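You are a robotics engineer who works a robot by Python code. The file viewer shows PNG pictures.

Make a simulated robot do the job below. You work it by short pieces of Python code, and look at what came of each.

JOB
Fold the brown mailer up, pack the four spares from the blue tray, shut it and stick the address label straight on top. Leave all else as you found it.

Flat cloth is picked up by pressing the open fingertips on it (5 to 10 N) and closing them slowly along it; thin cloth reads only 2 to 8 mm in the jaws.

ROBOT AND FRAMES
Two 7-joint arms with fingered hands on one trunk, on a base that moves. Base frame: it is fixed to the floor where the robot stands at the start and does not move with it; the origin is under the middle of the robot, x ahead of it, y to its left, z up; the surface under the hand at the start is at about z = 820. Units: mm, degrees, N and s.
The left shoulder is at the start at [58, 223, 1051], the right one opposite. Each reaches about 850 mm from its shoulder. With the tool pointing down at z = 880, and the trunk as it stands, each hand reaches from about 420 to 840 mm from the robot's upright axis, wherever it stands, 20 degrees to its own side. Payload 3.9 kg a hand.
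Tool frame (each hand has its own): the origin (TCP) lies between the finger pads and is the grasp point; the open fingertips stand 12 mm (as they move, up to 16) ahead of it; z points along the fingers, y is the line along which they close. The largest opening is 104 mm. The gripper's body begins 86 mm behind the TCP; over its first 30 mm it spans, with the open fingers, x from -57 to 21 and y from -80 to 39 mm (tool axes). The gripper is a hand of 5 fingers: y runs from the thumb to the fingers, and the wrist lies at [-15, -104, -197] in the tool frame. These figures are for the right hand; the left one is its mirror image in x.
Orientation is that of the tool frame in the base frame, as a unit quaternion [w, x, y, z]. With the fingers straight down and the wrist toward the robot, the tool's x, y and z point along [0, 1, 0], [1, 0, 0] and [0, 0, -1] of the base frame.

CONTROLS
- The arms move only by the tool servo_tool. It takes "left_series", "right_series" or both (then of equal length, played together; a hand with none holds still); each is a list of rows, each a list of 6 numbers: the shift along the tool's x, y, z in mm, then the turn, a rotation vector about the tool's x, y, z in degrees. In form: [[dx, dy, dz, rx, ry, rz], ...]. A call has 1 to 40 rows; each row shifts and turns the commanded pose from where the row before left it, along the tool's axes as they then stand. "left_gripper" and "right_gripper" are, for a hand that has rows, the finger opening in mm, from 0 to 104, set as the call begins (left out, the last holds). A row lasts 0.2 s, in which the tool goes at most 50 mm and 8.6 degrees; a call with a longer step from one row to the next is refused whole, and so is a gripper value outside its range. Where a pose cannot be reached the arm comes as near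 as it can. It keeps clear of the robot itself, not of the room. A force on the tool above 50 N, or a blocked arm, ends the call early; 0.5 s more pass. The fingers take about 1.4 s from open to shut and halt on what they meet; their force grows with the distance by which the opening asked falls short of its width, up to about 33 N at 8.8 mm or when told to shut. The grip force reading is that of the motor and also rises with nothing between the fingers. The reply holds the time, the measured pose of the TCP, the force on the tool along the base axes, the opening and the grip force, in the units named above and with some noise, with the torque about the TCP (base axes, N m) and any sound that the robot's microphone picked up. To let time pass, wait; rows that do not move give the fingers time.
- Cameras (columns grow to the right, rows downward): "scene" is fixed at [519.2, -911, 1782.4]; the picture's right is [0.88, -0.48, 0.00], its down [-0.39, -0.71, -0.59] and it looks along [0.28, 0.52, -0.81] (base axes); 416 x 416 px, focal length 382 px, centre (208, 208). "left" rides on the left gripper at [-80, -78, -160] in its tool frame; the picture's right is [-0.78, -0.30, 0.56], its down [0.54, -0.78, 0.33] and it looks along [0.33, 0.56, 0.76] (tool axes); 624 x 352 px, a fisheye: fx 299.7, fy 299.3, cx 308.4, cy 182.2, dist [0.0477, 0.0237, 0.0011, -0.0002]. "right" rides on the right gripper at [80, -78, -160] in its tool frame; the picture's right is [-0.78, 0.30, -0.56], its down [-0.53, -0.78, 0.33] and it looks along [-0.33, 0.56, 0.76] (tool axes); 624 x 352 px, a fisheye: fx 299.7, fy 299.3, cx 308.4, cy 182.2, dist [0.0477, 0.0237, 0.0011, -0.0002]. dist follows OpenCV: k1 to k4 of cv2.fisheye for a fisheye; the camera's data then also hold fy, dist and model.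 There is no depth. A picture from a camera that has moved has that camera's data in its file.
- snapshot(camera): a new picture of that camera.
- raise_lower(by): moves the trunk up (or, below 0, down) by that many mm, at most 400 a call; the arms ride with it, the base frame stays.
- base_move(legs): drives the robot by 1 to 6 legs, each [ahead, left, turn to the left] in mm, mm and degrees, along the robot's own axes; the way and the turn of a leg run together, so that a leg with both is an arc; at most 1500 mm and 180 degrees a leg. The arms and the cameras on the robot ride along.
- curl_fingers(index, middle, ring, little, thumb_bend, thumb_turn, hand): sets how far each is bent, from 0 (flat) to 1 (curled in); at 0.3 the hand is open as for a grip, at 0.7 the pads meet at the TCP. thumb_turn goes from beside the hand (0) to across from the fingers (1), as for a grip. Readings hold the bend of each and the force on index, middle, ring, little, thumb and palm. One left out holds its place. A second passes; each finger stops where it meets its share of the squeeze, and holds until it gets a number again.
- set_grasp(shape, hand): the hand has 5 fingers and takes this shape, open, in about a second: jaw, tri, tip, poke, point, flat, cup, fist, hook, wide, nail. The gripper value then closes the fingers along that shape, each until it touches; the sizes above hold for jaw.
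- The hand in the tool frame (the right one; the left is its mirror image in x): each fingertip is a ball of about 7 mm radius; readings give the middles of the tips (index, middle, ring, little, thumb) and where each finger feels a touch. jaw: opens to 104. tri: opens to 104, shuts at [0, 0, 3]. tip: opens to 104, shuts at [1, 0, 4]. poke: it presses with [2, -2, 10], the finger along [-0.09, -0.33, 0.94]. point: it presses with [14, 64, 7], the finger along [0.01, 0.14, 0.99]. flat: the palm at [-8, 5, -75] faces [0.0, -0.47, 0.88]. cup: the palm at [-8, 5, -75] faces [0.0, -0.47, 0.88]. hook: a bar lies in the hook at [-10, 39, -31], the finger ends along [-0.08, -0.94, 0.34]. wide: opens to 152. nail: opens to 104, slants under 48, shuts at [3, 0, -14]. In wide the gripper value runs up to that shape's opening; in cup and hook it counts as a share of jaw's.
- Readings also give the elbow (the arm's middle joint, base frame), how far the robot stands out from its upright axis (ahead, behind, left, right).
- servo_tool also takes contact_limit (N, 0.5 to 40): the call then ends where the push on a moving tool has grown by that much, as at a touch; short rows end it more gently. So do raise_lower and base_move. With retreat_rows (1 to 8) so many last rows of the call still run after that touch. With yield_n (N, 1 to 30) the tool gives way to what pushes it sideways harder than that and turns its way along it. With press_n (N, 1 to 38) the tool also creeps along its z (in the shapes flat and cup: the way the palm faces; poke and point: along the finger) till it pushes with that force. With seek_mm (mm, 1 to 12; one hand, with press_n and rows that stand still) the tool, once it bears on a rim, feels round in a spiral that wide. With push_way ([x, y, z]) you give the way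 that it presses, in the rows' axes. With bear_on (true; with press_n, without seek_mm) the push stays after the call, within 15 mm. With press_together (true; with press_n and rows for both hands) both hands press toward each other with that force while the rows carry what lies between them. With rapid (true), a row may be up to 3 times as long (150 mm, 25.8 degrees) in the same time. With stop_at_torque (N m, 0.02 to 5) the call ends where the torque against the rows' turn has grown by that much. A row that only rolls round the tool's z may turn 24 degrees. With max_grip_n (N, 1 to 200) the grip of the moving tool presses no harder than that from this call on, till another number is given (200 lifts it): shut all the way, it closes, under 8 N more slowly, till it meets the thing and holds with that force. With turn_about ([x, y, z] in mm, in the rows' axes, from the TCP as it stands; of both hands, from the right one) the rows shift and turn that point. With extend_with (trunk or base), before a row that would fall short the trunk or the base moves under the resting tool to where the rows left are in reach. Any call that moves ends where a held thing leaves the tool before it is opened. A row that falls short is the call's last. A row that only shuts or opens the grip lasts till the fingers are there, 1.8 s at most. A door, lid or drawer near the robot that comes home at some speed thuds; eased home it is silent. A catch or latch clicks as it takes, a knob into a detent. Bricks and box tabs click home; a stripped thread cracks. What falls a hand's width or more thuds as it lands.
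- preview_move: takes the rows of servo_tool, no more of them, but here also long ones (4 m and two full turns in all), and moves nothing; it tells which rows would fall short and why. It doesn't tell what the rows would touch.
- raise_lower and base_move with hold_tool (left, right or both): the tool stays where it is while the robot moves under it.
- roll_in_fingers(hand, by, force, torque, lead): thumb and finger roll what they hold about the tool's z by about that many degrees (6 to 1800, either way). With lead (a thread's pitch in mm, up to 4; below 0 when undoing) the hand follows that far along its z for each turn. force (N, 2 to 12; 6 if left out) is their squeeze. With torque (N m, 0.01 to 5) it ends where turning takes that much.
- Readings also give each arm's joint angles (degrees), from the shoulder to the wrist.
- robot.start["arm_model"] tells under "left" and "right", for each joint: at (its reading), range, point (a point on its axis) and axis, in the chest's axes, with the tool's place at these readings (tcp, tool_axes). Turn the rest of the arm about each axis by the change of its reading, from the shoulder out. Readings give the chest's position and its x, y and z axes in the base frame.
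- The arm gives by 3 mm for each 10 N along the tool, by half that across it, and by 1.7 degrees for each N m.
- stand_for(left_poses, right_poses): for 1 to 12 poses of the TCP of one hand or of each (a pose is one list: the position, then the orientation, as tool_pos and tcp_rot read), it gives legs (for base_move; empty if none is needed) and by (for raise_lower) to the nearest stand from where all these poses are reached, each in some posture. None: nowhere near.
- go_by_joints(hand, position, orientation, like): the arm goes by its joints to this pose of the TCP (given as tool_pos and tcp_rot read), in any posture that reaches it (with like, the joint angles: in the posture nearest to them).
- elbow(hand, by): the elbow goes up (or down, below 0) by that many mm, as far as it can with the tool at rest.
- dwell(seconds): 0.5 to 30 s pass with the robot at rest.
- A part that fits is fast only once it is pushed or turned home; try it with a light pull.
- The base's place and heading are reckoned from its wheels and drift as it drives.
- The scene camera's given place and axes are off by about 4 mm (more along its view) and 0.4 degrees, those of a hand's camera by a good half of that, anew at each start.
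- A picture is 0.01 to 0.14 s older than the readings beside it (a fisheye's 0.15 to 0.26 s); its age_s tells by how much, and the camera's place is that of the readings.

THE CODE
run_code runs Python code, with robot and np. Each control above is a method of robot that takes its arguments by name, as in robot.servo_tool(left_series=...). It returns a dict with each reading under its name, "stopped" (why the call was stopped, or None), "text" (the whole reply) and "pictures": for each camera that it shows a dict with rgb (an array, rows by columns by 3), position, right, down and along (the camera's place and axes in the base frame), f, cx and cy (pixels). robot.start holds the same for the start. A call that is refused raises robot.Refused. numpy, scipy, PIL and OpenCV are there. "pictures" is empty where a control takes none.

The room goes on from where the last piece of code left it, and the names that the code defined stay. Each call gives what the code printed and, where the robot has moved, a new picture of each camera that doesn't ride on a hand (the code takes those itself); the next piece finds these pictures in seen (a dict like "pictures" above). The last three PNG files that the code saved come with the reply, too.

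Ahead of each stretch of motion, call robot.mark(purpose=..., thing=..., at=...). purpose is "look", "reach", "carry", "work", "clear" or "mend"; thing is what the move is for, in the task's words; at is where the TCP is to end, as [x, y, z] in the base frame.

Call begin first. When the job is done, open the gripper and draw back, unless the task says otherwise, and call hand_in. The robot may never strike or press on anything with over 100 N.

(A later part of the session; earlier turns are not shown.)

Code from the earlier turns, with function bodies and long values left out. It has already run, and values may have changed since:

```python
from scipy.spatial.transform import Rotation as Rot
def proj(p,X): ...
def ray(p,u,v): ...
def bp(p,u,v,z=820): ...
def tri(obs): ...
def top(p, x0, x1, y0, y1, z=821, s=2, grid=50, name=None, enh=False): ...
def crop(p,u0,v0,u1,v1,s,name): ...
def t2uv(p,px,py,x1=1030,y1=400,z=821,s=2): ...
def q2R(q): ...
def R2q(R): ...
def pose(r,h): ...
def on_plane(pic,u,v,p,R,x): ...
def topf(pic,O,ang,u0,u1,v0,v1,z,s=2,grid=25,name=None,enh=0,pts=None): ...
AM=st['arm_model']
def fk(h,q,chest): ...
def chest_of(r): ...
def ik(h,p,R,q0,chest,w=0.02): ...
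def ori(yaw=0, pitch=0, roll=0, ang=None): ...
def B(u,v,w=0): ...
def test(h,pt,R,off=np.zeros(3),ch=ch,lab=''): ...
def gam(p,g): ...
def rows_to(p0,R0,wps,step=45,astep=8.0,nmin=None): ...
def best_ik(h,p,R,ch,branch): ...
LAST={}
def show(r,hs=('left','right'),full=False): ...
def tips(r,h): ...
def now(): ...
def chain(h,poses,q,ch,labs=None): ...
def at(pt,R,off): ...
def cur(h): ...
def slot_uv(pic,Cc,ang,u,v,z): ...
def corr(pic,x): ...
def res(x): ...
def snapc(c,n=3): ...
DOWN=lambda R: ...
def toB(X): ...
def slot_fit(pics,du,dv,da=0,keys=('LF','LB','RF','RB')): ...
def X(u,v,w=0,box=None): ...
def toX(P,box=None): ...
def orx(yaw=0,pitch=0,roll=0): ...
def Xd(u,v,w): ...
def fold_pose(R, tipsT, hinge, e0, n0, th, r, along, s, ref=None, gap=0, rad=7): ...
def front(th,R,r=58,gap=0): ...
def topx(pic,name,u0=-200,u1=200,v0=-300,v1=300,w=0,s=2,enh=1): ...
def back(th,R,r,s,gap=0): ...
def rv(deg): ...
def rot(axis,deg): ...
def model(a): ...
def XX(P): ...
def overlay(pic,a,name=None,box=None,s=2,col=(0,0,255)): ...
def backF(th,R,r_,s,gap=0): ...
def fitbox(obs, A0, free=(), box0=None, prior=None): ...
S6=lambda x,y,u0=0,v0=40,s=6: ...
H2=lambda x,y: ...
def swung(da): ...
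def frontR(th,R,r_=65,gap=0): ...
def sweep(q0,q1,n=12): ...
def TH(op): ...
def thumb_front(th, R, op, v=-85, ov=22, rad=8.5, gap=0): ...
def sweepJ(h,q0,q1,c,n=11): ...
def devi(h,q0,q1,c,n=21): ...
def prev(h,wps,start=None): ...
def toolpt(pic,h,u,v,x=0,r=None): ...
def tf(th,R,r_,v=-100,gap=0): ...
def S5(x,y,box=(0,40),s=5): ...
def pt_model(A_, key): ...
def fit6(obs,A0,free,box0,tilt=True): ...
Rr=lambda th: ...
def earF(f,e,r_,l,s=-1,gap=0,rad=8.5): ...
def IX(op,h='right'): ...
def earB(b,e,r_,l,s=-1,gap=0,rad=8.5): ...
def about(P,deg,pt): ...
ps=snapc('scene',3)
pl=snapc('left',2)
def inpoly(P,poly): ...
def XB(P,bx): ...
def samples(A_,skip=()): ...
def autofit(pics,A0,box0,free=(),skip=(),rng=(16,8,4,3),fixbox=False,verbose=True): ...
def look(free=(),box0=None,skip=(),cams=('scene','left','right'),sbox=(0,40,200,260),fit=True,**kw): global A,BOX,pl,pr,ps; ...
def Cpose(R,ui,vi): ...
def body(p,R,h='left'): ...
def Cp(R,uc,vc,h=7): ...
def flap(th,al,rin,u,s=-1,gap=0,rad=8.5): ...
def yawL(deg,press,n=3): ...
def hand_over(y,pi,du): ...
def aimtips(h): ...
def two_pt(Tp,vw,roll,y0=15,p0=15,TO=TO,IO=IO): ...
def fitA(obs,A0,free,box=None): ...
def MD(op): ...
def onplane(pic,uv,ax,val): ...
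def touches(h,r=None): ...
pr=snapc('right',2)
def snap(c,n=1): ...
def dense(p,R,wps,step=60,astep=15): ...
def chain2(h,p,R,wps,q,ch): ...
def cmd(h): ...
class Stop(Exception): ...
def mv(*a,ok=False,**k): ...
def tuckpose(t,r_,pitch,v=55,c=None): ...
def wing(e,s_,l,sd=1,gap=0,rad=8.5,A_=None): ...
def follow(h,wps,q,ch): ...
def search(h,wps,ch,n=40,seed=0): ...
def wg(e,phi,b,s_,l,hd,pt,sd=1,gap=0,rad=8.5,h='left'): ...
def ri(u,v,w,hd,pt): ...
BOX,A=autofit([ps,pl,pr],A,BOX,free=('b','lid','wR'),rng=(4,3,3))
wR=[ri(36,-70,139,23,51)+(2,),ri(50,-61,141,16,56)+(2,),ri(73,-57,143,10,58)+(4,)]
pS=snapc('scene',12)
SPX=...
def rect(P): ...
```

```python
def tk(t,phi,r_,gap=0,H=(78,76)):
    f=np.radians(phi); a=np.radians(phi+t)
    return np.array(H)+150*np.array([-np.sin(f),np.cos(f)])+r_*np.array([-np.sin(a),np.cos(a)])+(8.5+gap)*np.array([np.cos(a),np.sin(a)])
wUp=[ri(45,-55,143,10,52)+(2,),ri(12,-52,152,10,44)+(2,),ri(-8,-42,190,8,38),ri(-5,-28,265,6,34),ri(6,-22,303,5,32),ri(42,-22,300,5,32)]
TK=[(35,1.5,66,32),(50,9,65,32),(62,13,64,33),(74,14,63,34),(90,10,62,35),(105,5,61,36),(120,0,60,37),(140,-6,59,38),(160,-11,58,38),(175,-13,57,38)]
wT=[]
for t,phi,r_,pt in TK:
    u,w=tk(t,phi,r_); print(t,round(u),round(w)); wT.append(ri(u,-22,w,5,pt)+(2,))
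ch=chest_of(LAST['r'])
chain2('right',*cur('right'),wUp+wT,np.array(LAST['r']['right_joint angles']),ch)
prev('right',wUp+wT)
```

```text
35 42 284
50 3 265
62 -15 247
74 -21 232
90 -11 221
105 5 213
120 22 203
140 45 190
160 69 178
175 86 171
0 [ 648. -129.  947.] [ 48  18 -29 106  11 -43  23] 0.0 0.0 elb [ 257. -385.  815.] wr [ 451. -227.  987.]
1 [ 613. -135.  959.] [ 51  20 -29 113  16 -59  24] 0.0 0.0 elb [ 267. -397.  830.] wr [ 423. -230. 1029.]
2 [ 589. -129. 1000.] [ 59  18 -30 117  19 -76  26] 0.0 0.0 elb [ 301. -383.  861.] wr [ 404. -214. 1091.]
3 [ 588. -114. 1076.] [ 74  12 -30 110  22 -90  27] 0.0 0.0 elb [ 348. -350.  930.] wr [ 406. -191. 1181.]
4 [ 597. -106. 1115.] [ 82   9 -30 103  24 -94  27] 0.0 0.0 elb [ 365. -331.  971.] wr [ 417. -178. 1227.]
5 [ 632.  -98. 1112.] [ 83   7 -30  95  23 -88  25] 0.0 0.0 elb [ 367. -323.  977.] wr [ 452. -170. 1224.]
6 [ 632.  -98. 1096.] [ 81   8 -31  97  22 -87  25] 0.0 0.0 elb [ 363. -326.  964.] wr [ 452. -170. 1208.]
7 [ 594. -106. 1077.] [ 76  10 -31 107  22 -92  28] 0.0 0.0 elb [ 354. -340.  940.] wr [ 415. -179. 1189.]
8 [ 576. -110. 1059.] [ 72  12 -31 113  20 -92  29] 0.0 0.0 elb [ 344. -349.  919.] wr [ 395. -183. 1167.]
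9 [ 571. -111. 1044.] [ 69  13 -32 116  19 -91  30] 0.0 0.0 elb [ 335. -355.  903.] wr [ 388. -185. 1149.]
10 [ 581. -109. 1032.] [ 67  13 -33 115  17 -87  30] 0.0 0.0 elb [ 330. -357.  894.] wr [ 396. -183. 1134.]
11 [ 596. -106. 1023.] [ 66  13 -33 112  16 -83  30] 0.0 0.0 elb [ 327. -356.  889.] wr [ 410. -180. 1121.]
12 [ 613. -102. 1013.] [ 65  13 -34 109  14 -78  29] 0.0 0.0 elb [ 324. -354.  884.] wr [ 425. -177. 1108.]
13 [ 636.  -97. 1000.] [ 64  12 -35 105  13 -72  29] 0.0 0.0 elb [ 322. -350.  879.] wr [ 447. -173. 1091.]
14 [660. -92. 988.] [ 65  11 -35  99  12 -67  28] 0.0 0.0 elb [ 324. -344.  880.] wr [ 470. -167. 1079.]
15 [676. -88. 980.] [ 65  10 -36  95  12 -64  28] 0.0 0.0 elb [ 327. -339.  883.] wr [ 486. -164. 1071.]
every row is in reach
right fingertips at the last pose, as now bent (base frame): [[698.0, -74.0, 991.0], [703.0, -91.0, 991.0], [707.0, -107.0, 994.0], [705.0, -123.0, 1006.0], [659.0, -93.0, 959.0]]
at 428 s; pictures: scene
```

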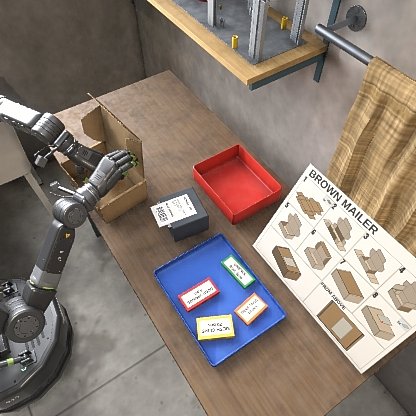

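```python
wUp=[ri(45,-55,143,10,52)+(2,),ri(12,-52,152,10,44)+(2,),ri(-8,-42,190,8,38),ri(-5,-28,265,6,34),ri(8,-22,304,5,32),ri(44,-22,302,5,32)+(2,)]
robot.mark(purpose='reach',thing='tuck flap of the mailer',at=wUp[-1][0].round().tolist())
r=mv(right=wUp)
A.update(b=87,lid=3.5,wR=95,t=35)
look(free=('lid','wR','t'),fixbox=True)
print(A)
```

```text
t 431.2 stopped: None
  right pos [ 635.5  -96.4 1112.1] B [-121.6 -157.2  289.6] F [-0.4, -0.5, -0.3] T [-0.01, 0.03, 0.02] w 37.3 ff [0.0, 0.0, 0.0, 0.0, 0.0, 0.1] q [86, 11, -36, 95, 27, -85, 30] elb [369.4, -347.5, 993.8]
  extra {'left_still pressing with': 20, 'left_touch': [[-10.5, 34.1, 12.5], [8.0, 33.4, 12.3], None, None, [-3.5, -37.6, 11.4]], "right joints allow a turn about the tool's z of": [60.0, -120.0], 'stops so far': 1}
   err right [ 1.6  1.1 -2. ] 0.5
box [-147.3 -131.5    7.4] {'lid': 0.2, 'wR': 94.8, 't': 41.3} n [131, 33, 39] med res 0.75
L [[-4.0, 3.0, 8.0], [10.0, 13.0, 9.0], [24.0, 19.0, 13.0], [38.0, 26.0, 25.0], [-38.0, 60.0, 10.0]]
R [[46.0, -21.0, 300.0], [47.0, -38.0, 301.0], [47.0, -54.0, 303.0], [44.0, -70.0, 316.0], [0.0, -30.0, 273.0]]
{'b': 87, 'lid': 0.21705355766472345, 'f': 84.89473227646968, 'efR': 92, 'ebR': 91, 'ebL': 90, 'oR': 89.10947168472839, 'iR': 180, 'efL': 90, 'oL': 90, 'iL': 180, 't': 41.32241711187613, 'wL': 94.4, 'wR': 94.7815419461724}
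at 431 s; pictures: scene, s.png, l.png, r.png
```

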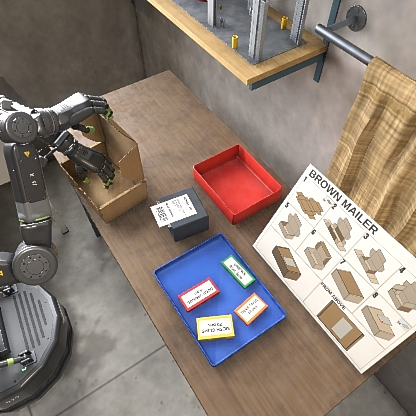

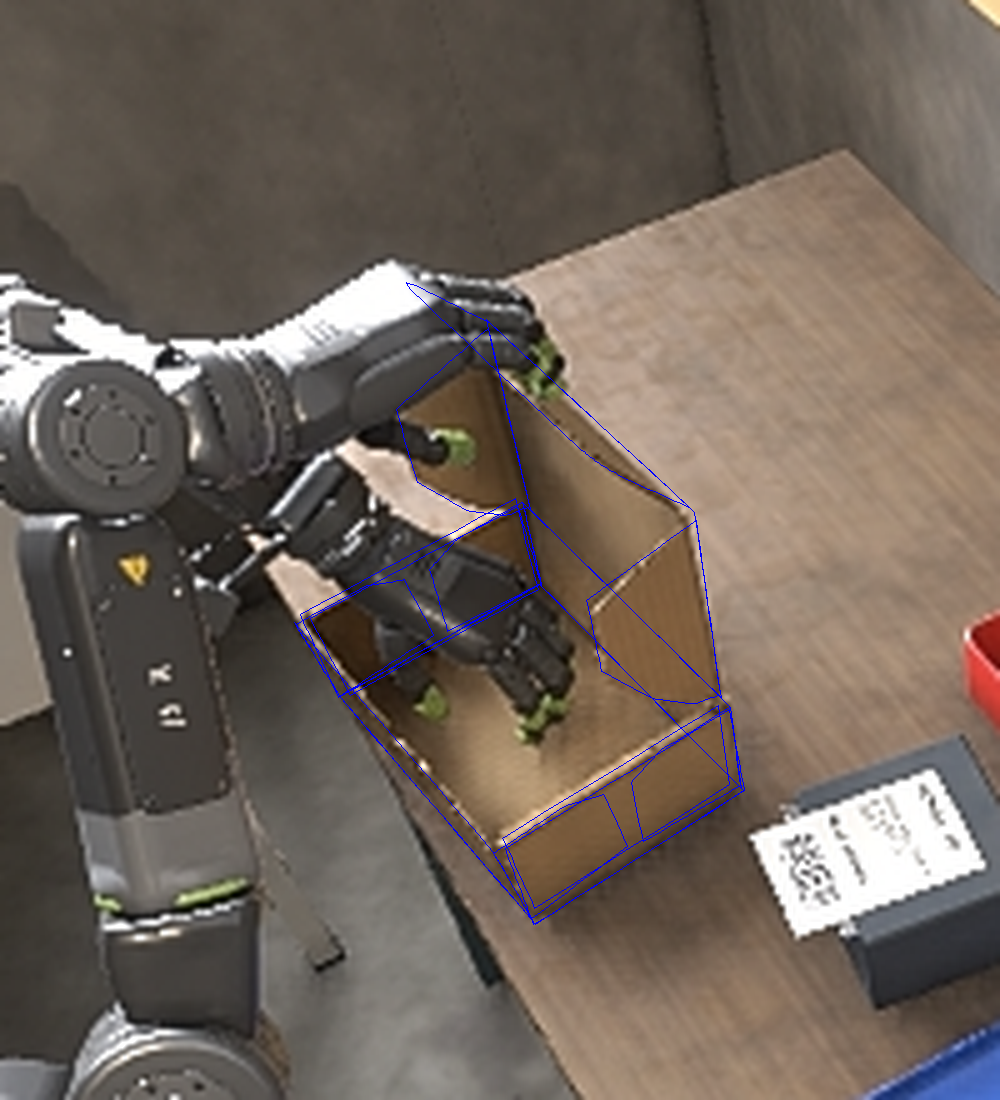

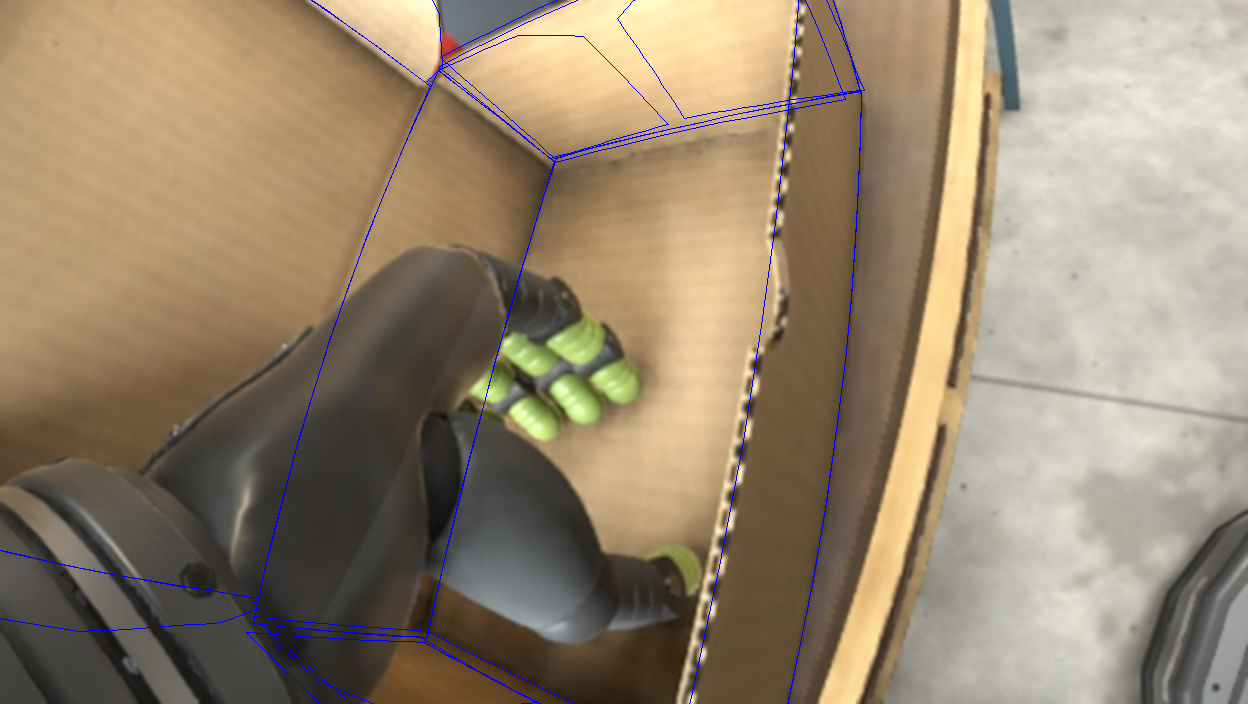

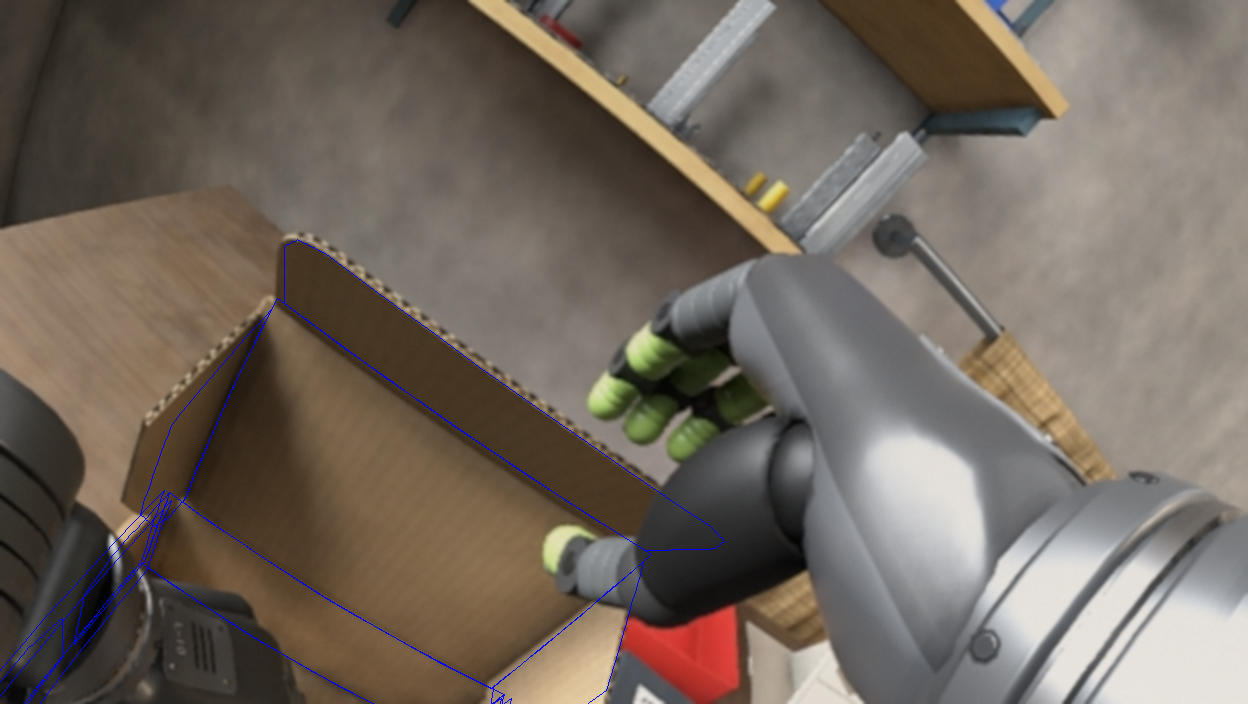

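```python
A.update(wL=84,wR=88,t=38,b=86,lid=2)
_,A=autofit([ps,pl,pr],A,BOX,free=('b','lid','wR','wL','t'),fixbox=True,rng=(6,4,3,3))
overlay(ps,A,'s.png',(60,80,160,230),7); overlay(pl,A,'l.png',(120,0,330,120),5); overlay(pr,A,'r.png',(30,90,400,352),3)
print(A)
```

```text
box [-147.3 -131.5    7.4] {'b': 78.7, 'lid': 15.6, 'wR': 92.2, 'wL': 86.1, 't': 29.8} n [135, 35, 51] med res 0.61
{'b': 78.74074271649789, 'lid': 15.579498143611083, 'f': 84.89473227646968, 'efR': 92, 'ebR': 91, 'ebL': 90, 'oR': 89.10947168472839, 'iR': 180, 'efL': 90, 'oL': 90, 'iL': 180, 't': 29.794196161967335, 'wL': 86.11730144495006, 'wR': 92.16547696179052}
at 431 s; pictures: s.png, l.png, r.png
```

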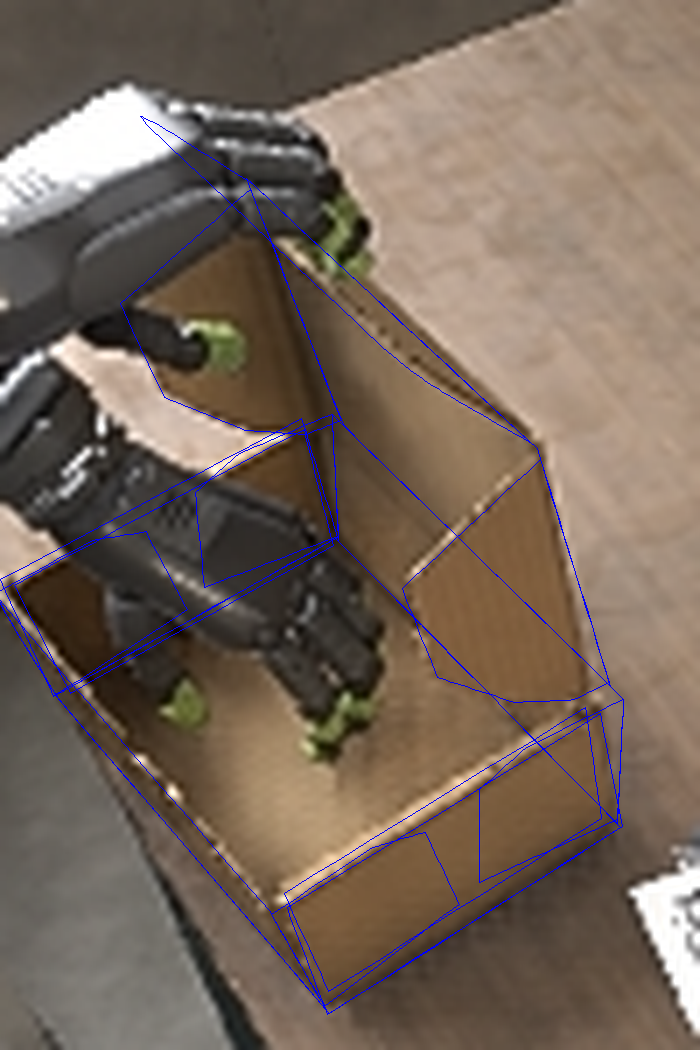

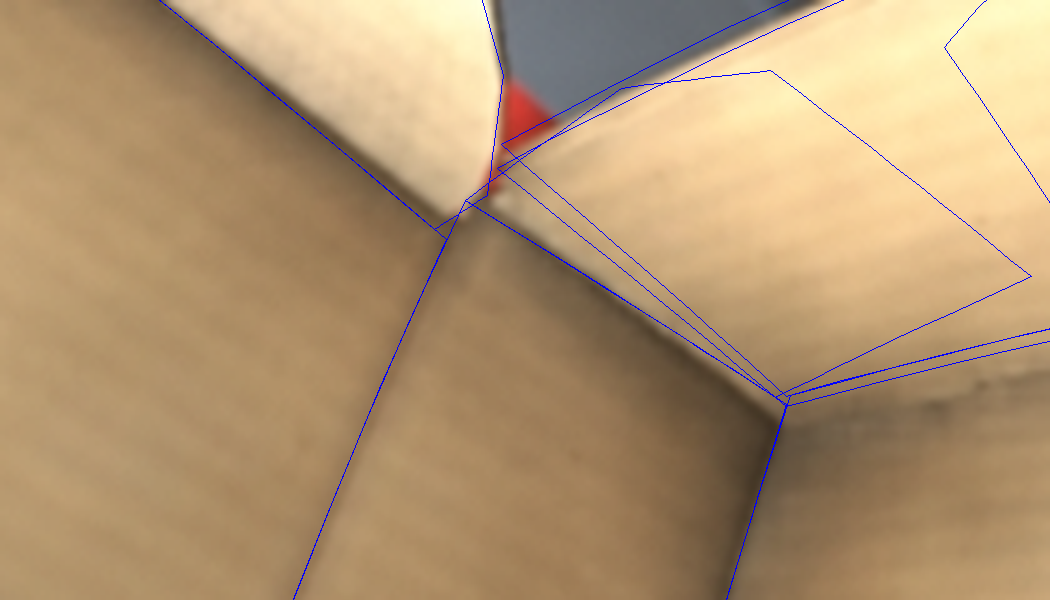

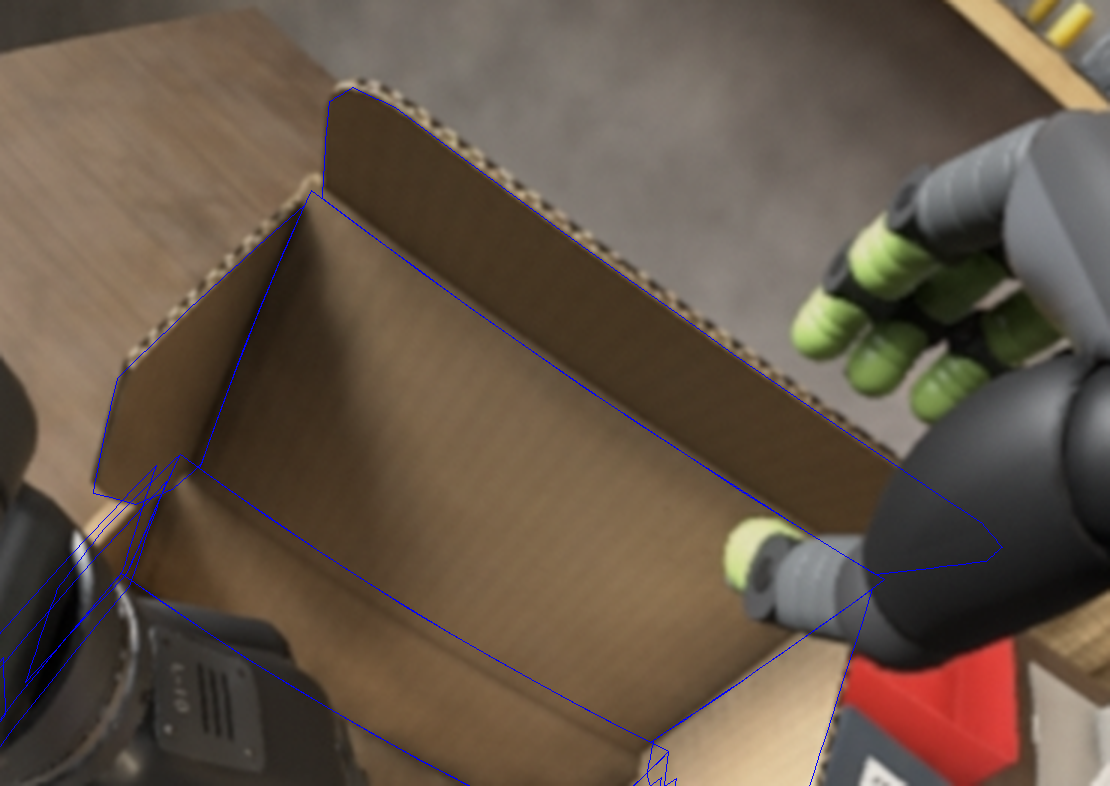

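```python
wT=[ri(54,-22,285,5,32)+(2,),ri(30,-22,275,5,32)+(2,),ri(7,-22,264,5,32)+(2,),ri(-10,-22,248,5,33)+(2,),ri(-16,-22,233,5,34)+(2,),ri(-9,-22,221,5,35)+(2,)]
robot.mark(purpose='work',thing='tuck flap of the mailer',at=wT[-1][0].round().tolist())
r=mv(right=wT)
A.update(b=89,lid=11,t=90)
look(free=('lid','t'),fixbox=True)
print(A)
```

```text
t 434.1 stopped: None
  right pos [ 580.6 -109.1 1034.2] B [-177.4 -165.   211.7] F [-1.2, -0.4, 4.2] T [0.01, -0.14, -0.04] w 36.8 ff [0.0, 4.3, 0.0, 0.0, 0.0, 0.1] q [72, 19, -39, 115, 21, -85, 37] elb [337.6, -384.7, 919.2]
  extra {'left_still pressing with': 20, 'left_touch': [[-8.9, 34.7, 11.7], [8.1, 33.9, 12.0], None, None, [-3.6, -38.4, 11.9]], 'right_touch': [None, [-13.4, 24.2, 11.4], None, None, None], "right joints allow a turn about the tool's z of": [50.0, -210.0], 'stops so far': 1}
   err right [-2.1 -0.3  2.3] 0.3
box [-147.3 -131.5    7.4] {'lid': 14.2, 't': 84.0} n [92, 33, 42] med res 0.75
L [[-4.0, 3.0, 8.0], [10.0, 12.0, 9.0], [24.0, 20.0, 13.0], [38.0, 26.0, 24.0], [-39.0, 61.0, 10.0]]
R [[-12.0, -21.0, 223.0], [-10.0, -38.0, 224.0], [-10.0, -55.0, 226.0], [-14.0, -70.0, 239.0], [-55.0, -31.0, 194.0]]
{'b': 89, 'lid': 14.158008846928192, 'f': 84.89473227646968, 'efR': 92, 'ebR': 91, 'ebL': 90, 'oR': 89.10947168472839, 'iR': 180, 'efL': 90, 'oL': 90, 'iL': 180, 't': 84.04627297373193, 'wL': 86.11730144495006, 'wR': 92.16547696179052}
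at 434 s; pictures: scene, s.png, l.png, r.png
```

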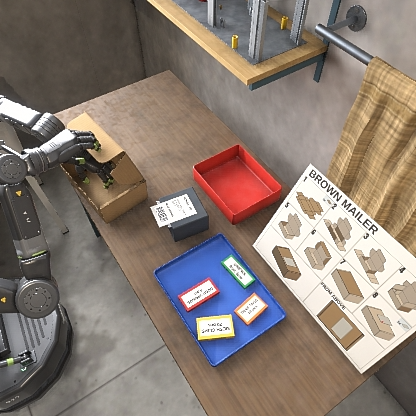

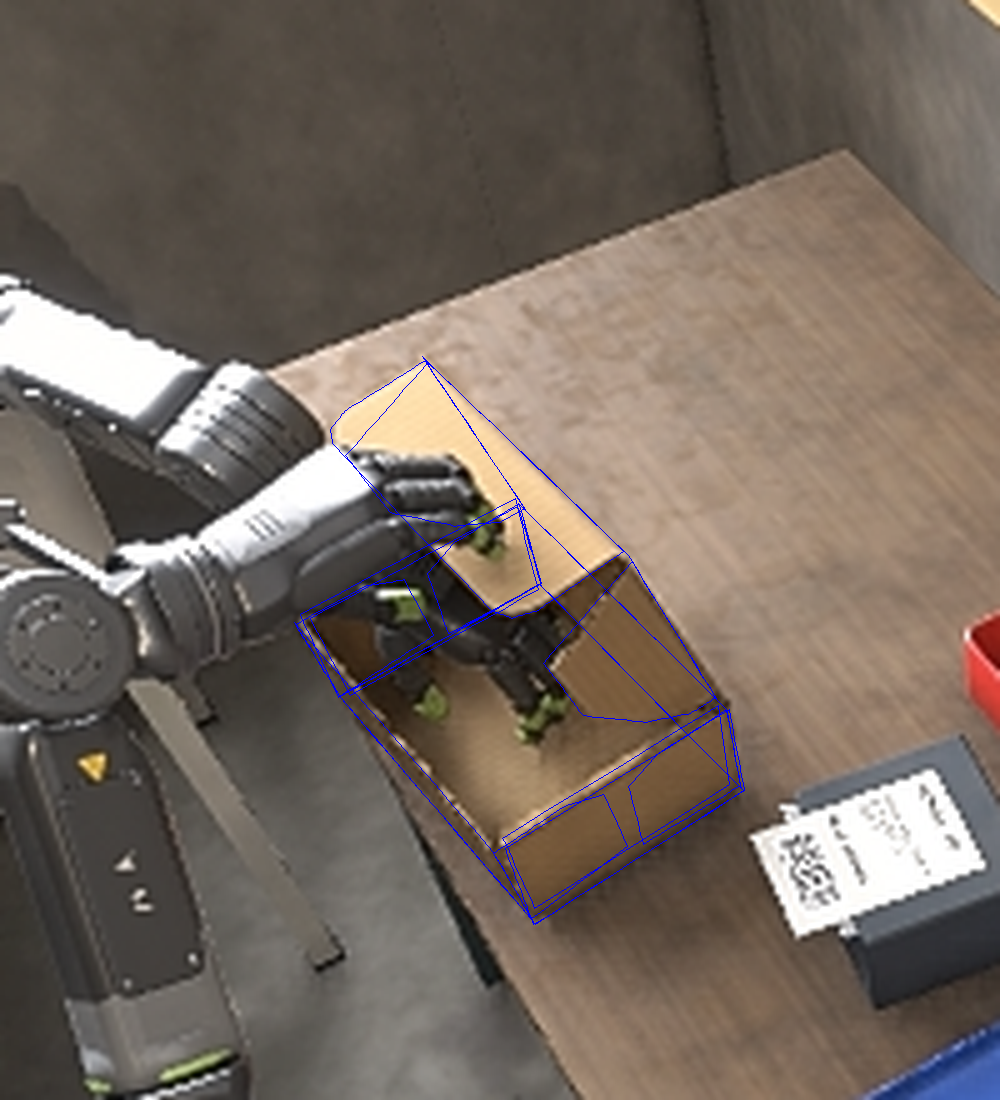

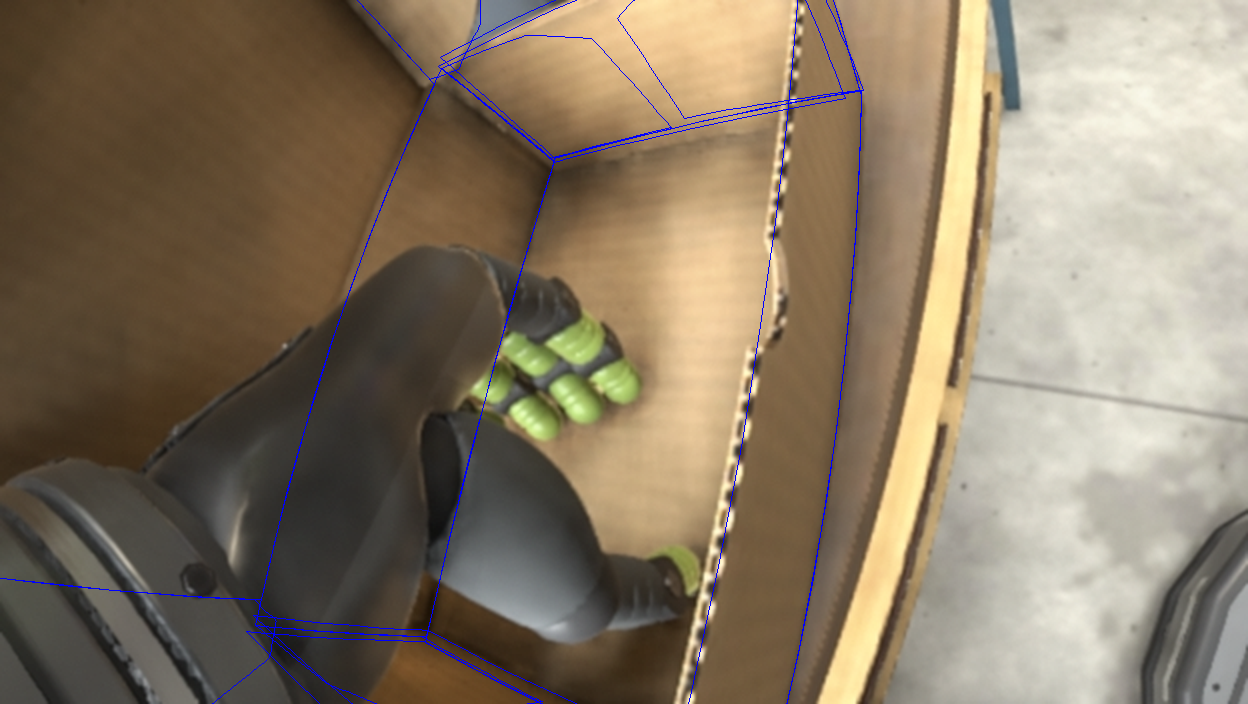

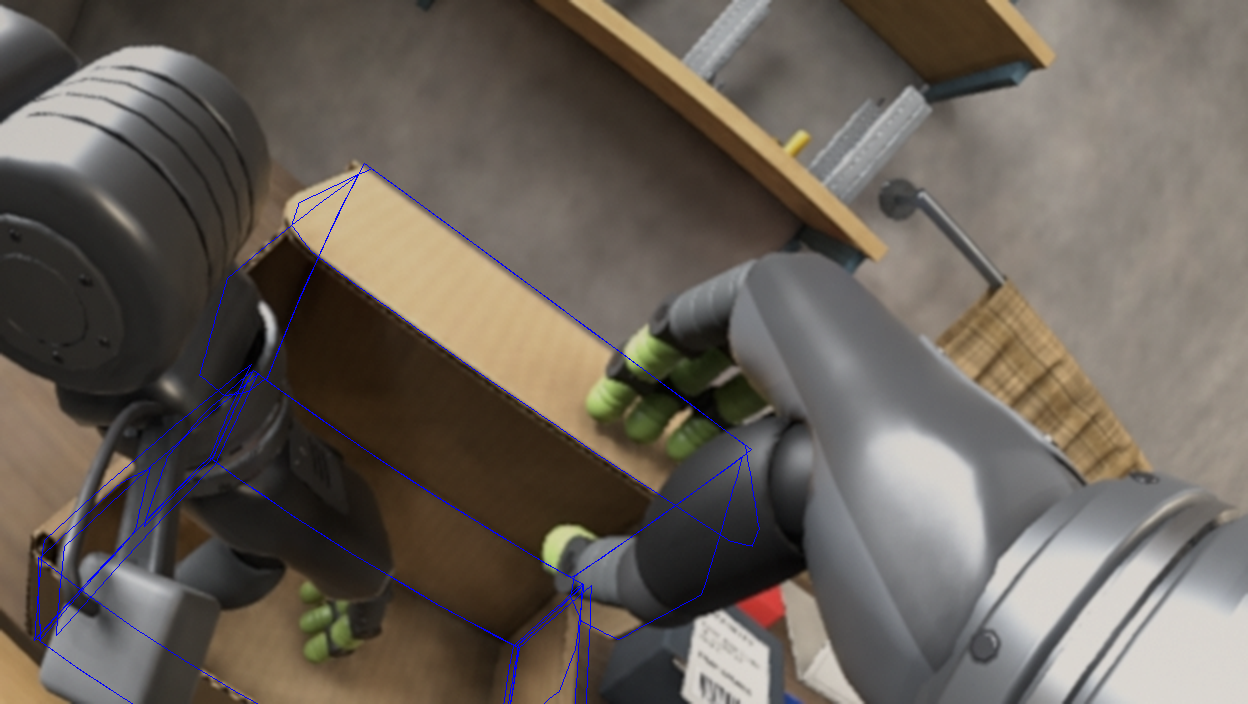

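```python
TK=[(105,7,57,36,78),(120,0,58,37,79),(140,-7,60,38,80),(158,-13,61,39,81),(170,-16,62,40,82)]
wT=[]
for t,phi,r_,pt,hu in TK:
    u,w=tk(t,phi,r_,H=(hu,76)); print(t,round(u),round(w)); wT.append(ri(u-1,-22,w,5,pt)+(2,))
robot.mark(purpose='work',thing='tuck flap of the mailer',at=wT[-1][0].round().tolist())
r=mv(right=wT)
A.update(b=86,lid=-13,t=165)
look(free=('lid','t'),fixbox=True)
print(A)
```

```text
105 4 211
120 25 204
140 49 190
158 73 177
170 89 168
t 436.7 stopped: None
  right pos [679.2 -86.4 973.7] B [ -77.2 -151.2  151.2] F [-2.2, -0.4, 1.9] T [0.02, -0.04, -0.01] w 37.3 ff [0.3, 2.1, 0.0, 0.0, 0.1, 0.1] q [67, 14, -42, 96, 11, -60, 35] elb [330.4, -361.8, 891.1]
  extra {'left_still pressing with': 20, 'left_touch': [[-8.7, 35.0, 11.7], [8.5, 34.6, 12.0], None, None, [-3.7, -37.3, 12.5]], 'right_touch': [[1.1, 26.0, 11.5], [-11.6, 29.1, 8.7], None, None, None], "right joints allow a turn about the tool's z of": [170.0, -180.0], 'stops so far': 1}
   err right [ 1.2  1.2 -3.3] 0.2
box [-147.3 -131.5    7.4] {'lid': -13.1, 't': 165.3} n [89, 50, 40] med res 0.75
L [[-4.0, 3.0, 8.0], [10.0, 12.0, 9.0], [24.0, 20.0, 13.0], [38.0, 26.0, 25.0], [-39.0, 61.0, 10.0]]
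R [[89.0, -22.0, 165.0], [90.0, -38.0, 165.0], [90.0, -54.0, 168.0], [85.0, -70.0, 180.0], [48.0, -30.0, 132.0]]
{'b': 86, 'lid': -13.123945703200524, 'f': 84.89473227646968, 'efR': 92, 'ebR': 91, 'ebL': 90, 'oR': 89.10947168472839, 'iR': 180, 'efL': 90, 'oL': 90, 'iL': 180, 't': 165.2841132247119, 'wL': 86.11730144495006, 'wR': 92.16547696179052}
at 437 s; pictures: scene, s.png, l.png, r.png
```

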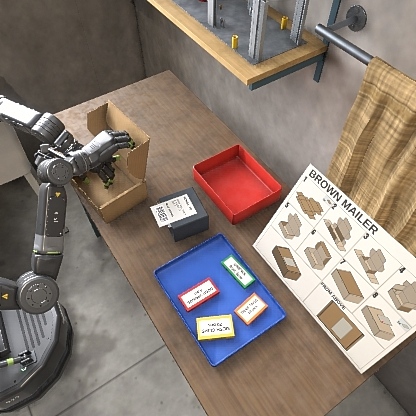

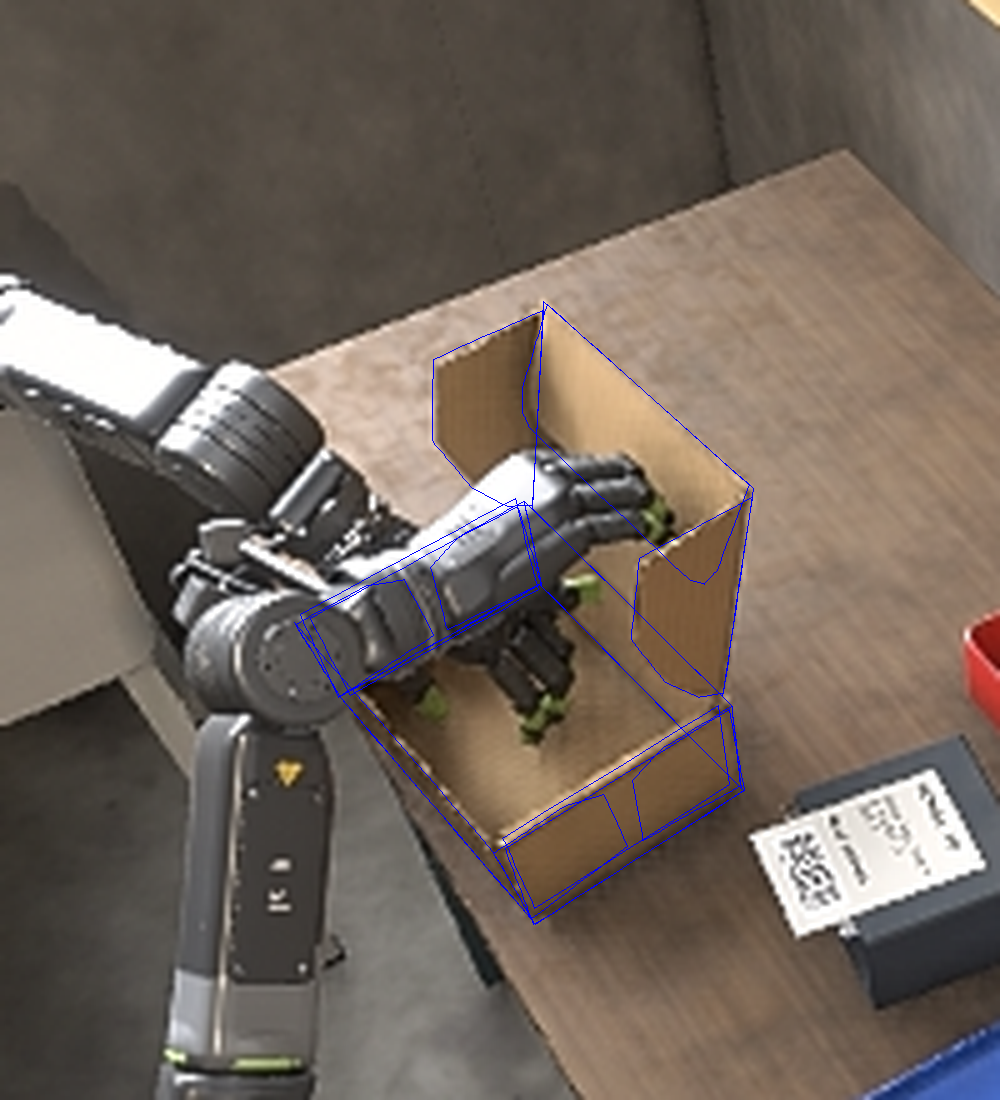

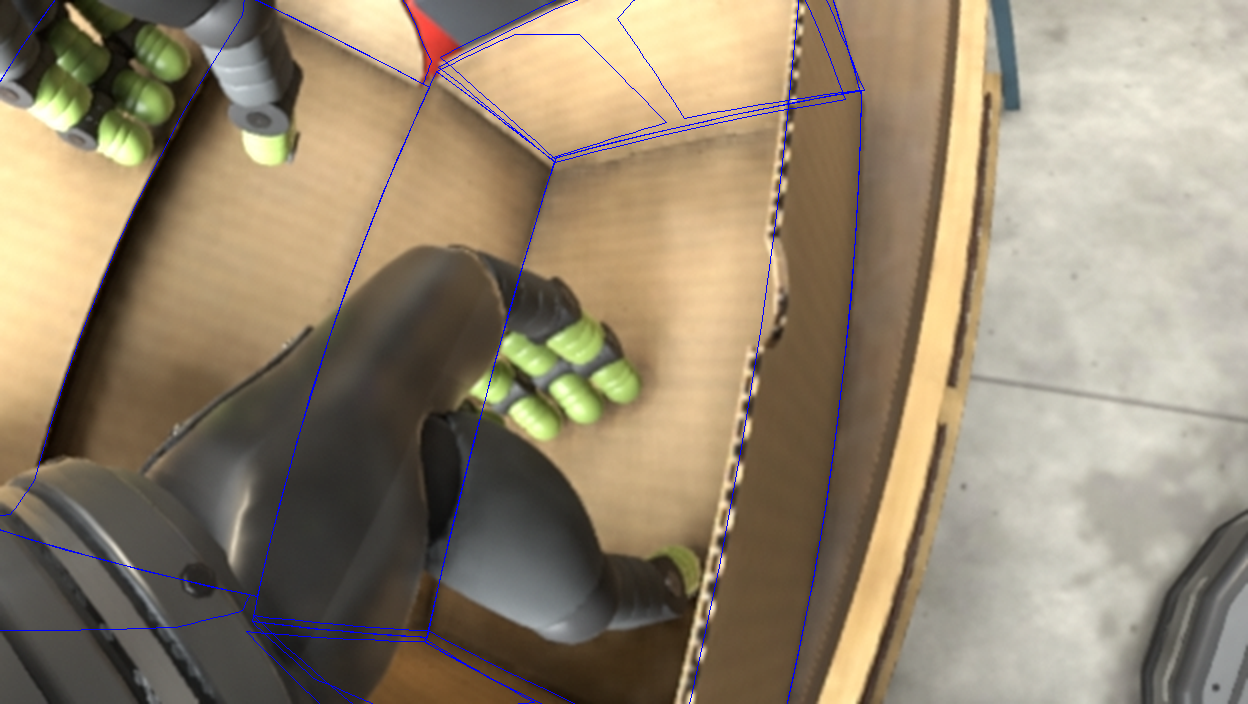

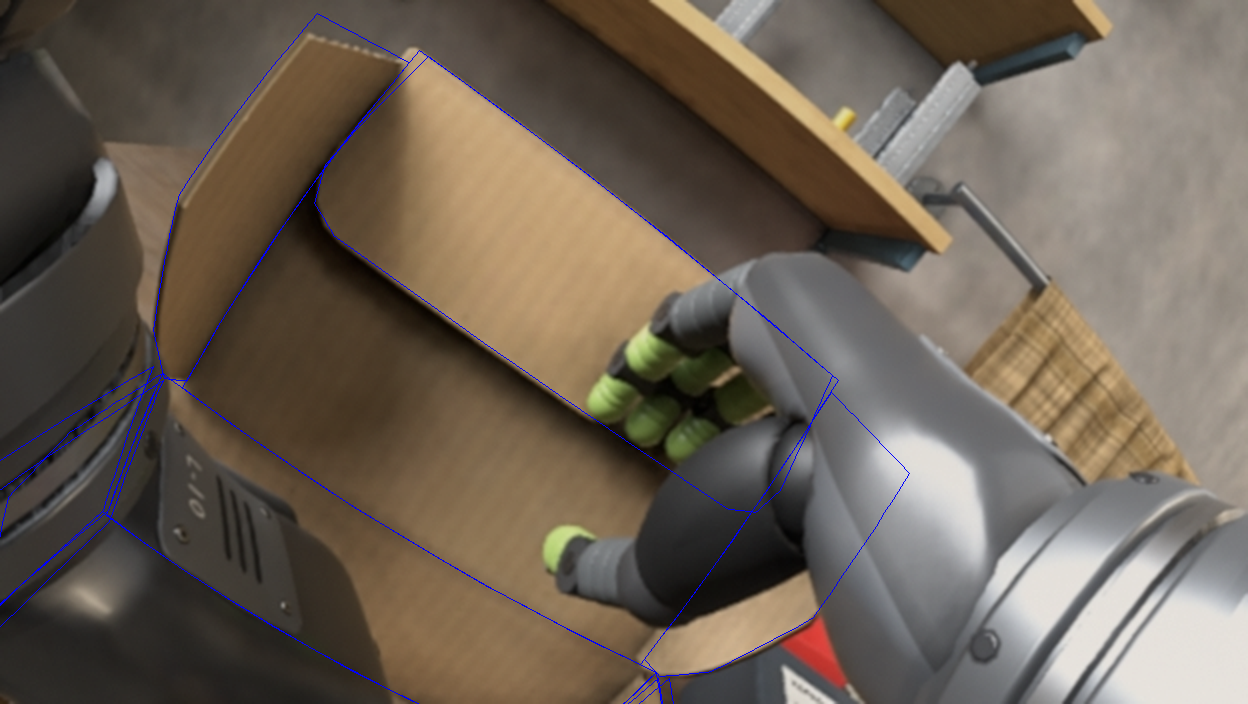

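```python
print(LAST['r']['text'])
def W_(hd,pt=0,rl=0): return ori(hd,pt,rl,ang=0)
def P7(p,R): return [float(x) for x in p]+[float(x) for x in R2q(R)]
RP=[(np.array([697,-542,836.]),W_(95)),(np.array([820,-534,836.]),W_(10)),(np.array([795,-641,836.]),W_(103)),(np.array([690,-640,836.]),W_(68)),
    (X(0,50,16),orx(0)),(X(0,-35,16),orx(0)),(X(-75,50,120),orx(0)),(X(-80,-100,120),orx(10)),(np.array([700,-297,897.]),W_(5,65)),ri(90,-20,235,5,30)]
LP=[(X(20,120,90),orx(0,10,-20))]
s=robot.stand_for(left_poses=[P7(*x) for x in LP],right_poses=[P7(*x) for x in RP]); print(s['text'] if isinstance(s,dict) else s)
```

```text
time_s: 436.7
left_tool_pos: [581.9, -44.7, 835.0]
left_tcp_rot: [0.002, 0.914, 0.406, 0.002]
left_wrist_force: [-0.3, -0.3, 18.5]
left_still pressing with: 20
left_torque: [0.05, 0.2, 0.0]
left_gripper_width: 53.2
left_finger_force: 1.1
left_shape: jaw
left_bend: [0.5, 0.49, 0.48, 0.48, 0.5, 1.0]
left_finger forces: [5.5, 1.9, 0.0, 0.0, 11.3, 0.1]
left_fingertips: [[-5.5, 33.1, 4.2], [11.4, 34.5, 3.8], [26.9, 36.0, -0.5], [42.5, 38.8, -11.8], [-0.2, -33.6, 2.2]]
left_touch: [[-8.7, 35.0, 11.7], [8.5, 34.6, 12.0], -, -, [-3.7, -37.3, 12.5]]
left_joint angles: [90.7, 27.7, -80.7, 89.0, 69.3, -59.8, 21.1]
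left_elbow: [347.9, 287.2, 1007.1]
right_tool_pos: [679.2, -86.4, 973.7]
right_tcp_rot: [0.203, 0.555, 0.758, 0.277]
right_wrist_force: [-2.2, -0.4, 1.9]
right_torque: [0.02, -0.04, -0.01]
right_gripper_width: 37.3
right_finger_force: 0.0
right_shape: jaw
right_bend: [0.56, 0.56, 0.55, 0.55, 0.57, 1.0]
right_finger forces: [0.3, 2.1, 0.0, 0.0, 0.1, 0.1]
right_fingertips: [[4.7, 25.8, 4.1], [-11.2, 26.2, 3.6], [-27.8, 25.9, 0.5], [-42.6, 29.1, -12.7], [0.7, -27.4, 2.6]]
right_touch: [[1.1, 26.0, 11.5], [-11.6, 29.1, 8.7], -, -, -]
right_joint angles: [67.0, 14.5, -41.9, 95.5, 11.2, -60.4, 35.1]
right_elbow: [330.4, -361.8, 891.1]
right joints allow a turn about the tool's z of: [170.0, -180.0]
trunk travel left (down, up): [-176.0, 216.0]
robot x, y, heading: [-2.8, -69.9, 0.2]
stands out: [727.0, 424.0, 429.0, 365.0]
chest position: [12.7, -70.9, 1057.5]
chest axes: [[0.9862, 0.0012, -0.1658], [-0.0013, 1.0, -0.0001], [0.1658, 0.0003, 0.9862]]
stops so far: 1
legs: [[300.0, -225.0, 0.0], [0.0, 0.0, 15.0]]
by: 100.0
at 437 s; pictures: scene
```

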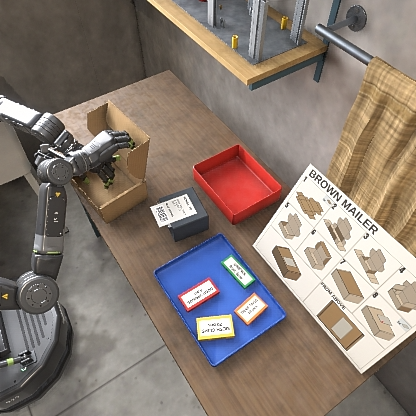

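```python
ch0=chest_of(LAST['r']); b0=np.array([-2.8,-69.9,0])
def chest_at(x,y,hd=0,dz=0):
    Q=Rot.from_euler('z',hd,degrees=True).as_matrix()
    return np.array([x,y,dz])+Q@(ch0[0]-b0),Q@ch0[1]
rg=np.array(AM['right']['range'])
names=['red','green','orange','yellow','plL','plR','apL','apR','label','lid']
def test(ch,poses=RP,h='right',seeds=([90,25,-65,70,80,-70,-10],[65,15,-40,95,12,-60,30],[90,20,-60,40,110,-70,-50])):
    out=[]
    for p,R in poses:
        best=None
        for s in seeds:
            q,e,er=ik(h,p,R,np.array(s,float),ch)
            if best is None or e+er<best[1]+best[2]-0.1: best=(q,e,er)
            if e+er<0.5: break
        out.append(best)
    return out
for x,y,hd in [(60,-300,0),(100,-300,0),(100,-380,0),(140,-330,0),(140,-400,0),(180,-330,0),(180,-400,0),(140,-400,10),(180,-440,15)]:
    o=test(chest_at(x,y,hd)); print((x,y,hd),' '.join(f"{n}:{round(e)}/q4={round(q[3])}" for n,(q,e,er) in zip(names,o)))
crop(pS,0,100,260,416,4,'room.png')
```

```text
(60, -300, 0) red:0/q4=28 green:0/q4=38 orange:45/q4=7 yellow:0/q4=47 plL:10/q4=54 plR:0/q4=65 apL:0/q4=66 apR:0/q4=95 label:0/q4=97 lid:0/q4=67
(100, -300, 0) red:0/q4=53 green:0/q4=59 orange:31/q4=7 yellow:0/q4=63 plL:6/q4=61 plR:0/q4=75 apL:0/q4=73 apR:0/q4=102 label:0/q4=105 lid:0/q4=77
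(100, -380, 0) red:0/q4=58 green:0/q4=59 orange:24/q4=7 yellow:0/q4=73 plL:40/q4=62 plR:7/q4=58 apL:30/q4=71 apR:0/q4=87 label:0/q4=95 lid:3/q4=57
(140, -330, 0) red:0/q4=71 green:0/q4=74 orange:14/q4=7 yellow:0/q4=80 plL:17/q4=68 plR:0/q4=76 apL:11/q4=78 apR:0/q4=104 label:0/q4=109 lid:0/q4=78
(140, -400, 0) red:0/q4=73 green:0/q4=73 orange:8/q4=7 yellow:0/q4=86 plL:47/q4=67 plR:12/q4=65 apL:40/q4=77 apR:0/q4=90 label:0/q4=99 lid:8/q4=64
(180, -330, 0) red:0/q4=83 green:0/q4=86 orange:0/q4=18 yellow:0/q4=91 plL:17/q4=75 plR:0/q4=83 apL:14/q4=85 apR:0/q4=110 label:0/q4=115 lid:0/q4=85
(180, -400, 0) red:0/q4=86 green:0/q4=85 orange:0/q4=36 yellow:0/q4=97 plL:46/q4=73 plR:11/q4=72 apL:42/q4=82 apR:0/q4=96 label:0/q4=105 lid:7/q4=70
(140, -400, 10) red:0/q4=85 green:0/q4=85 orange:0/q4=32 yellow:0/q4=95 plL:20/q4=59 plR:0/q4=67 apL:16/q4=70 apR:0/q4=98 label:0/q4=107 lid:0/q4=69
(180, -440, 15) red:0/q4=101 green:0/q4=99 orange:0/q4=65 yellow:0/q4=111 plL:24/q4=61 plR:0/q4=67 apL:23/q4=71 apR:0/q4=98 label:0/q4=109 lid:0/q4=69
at 437 s; pictures: room.png
```

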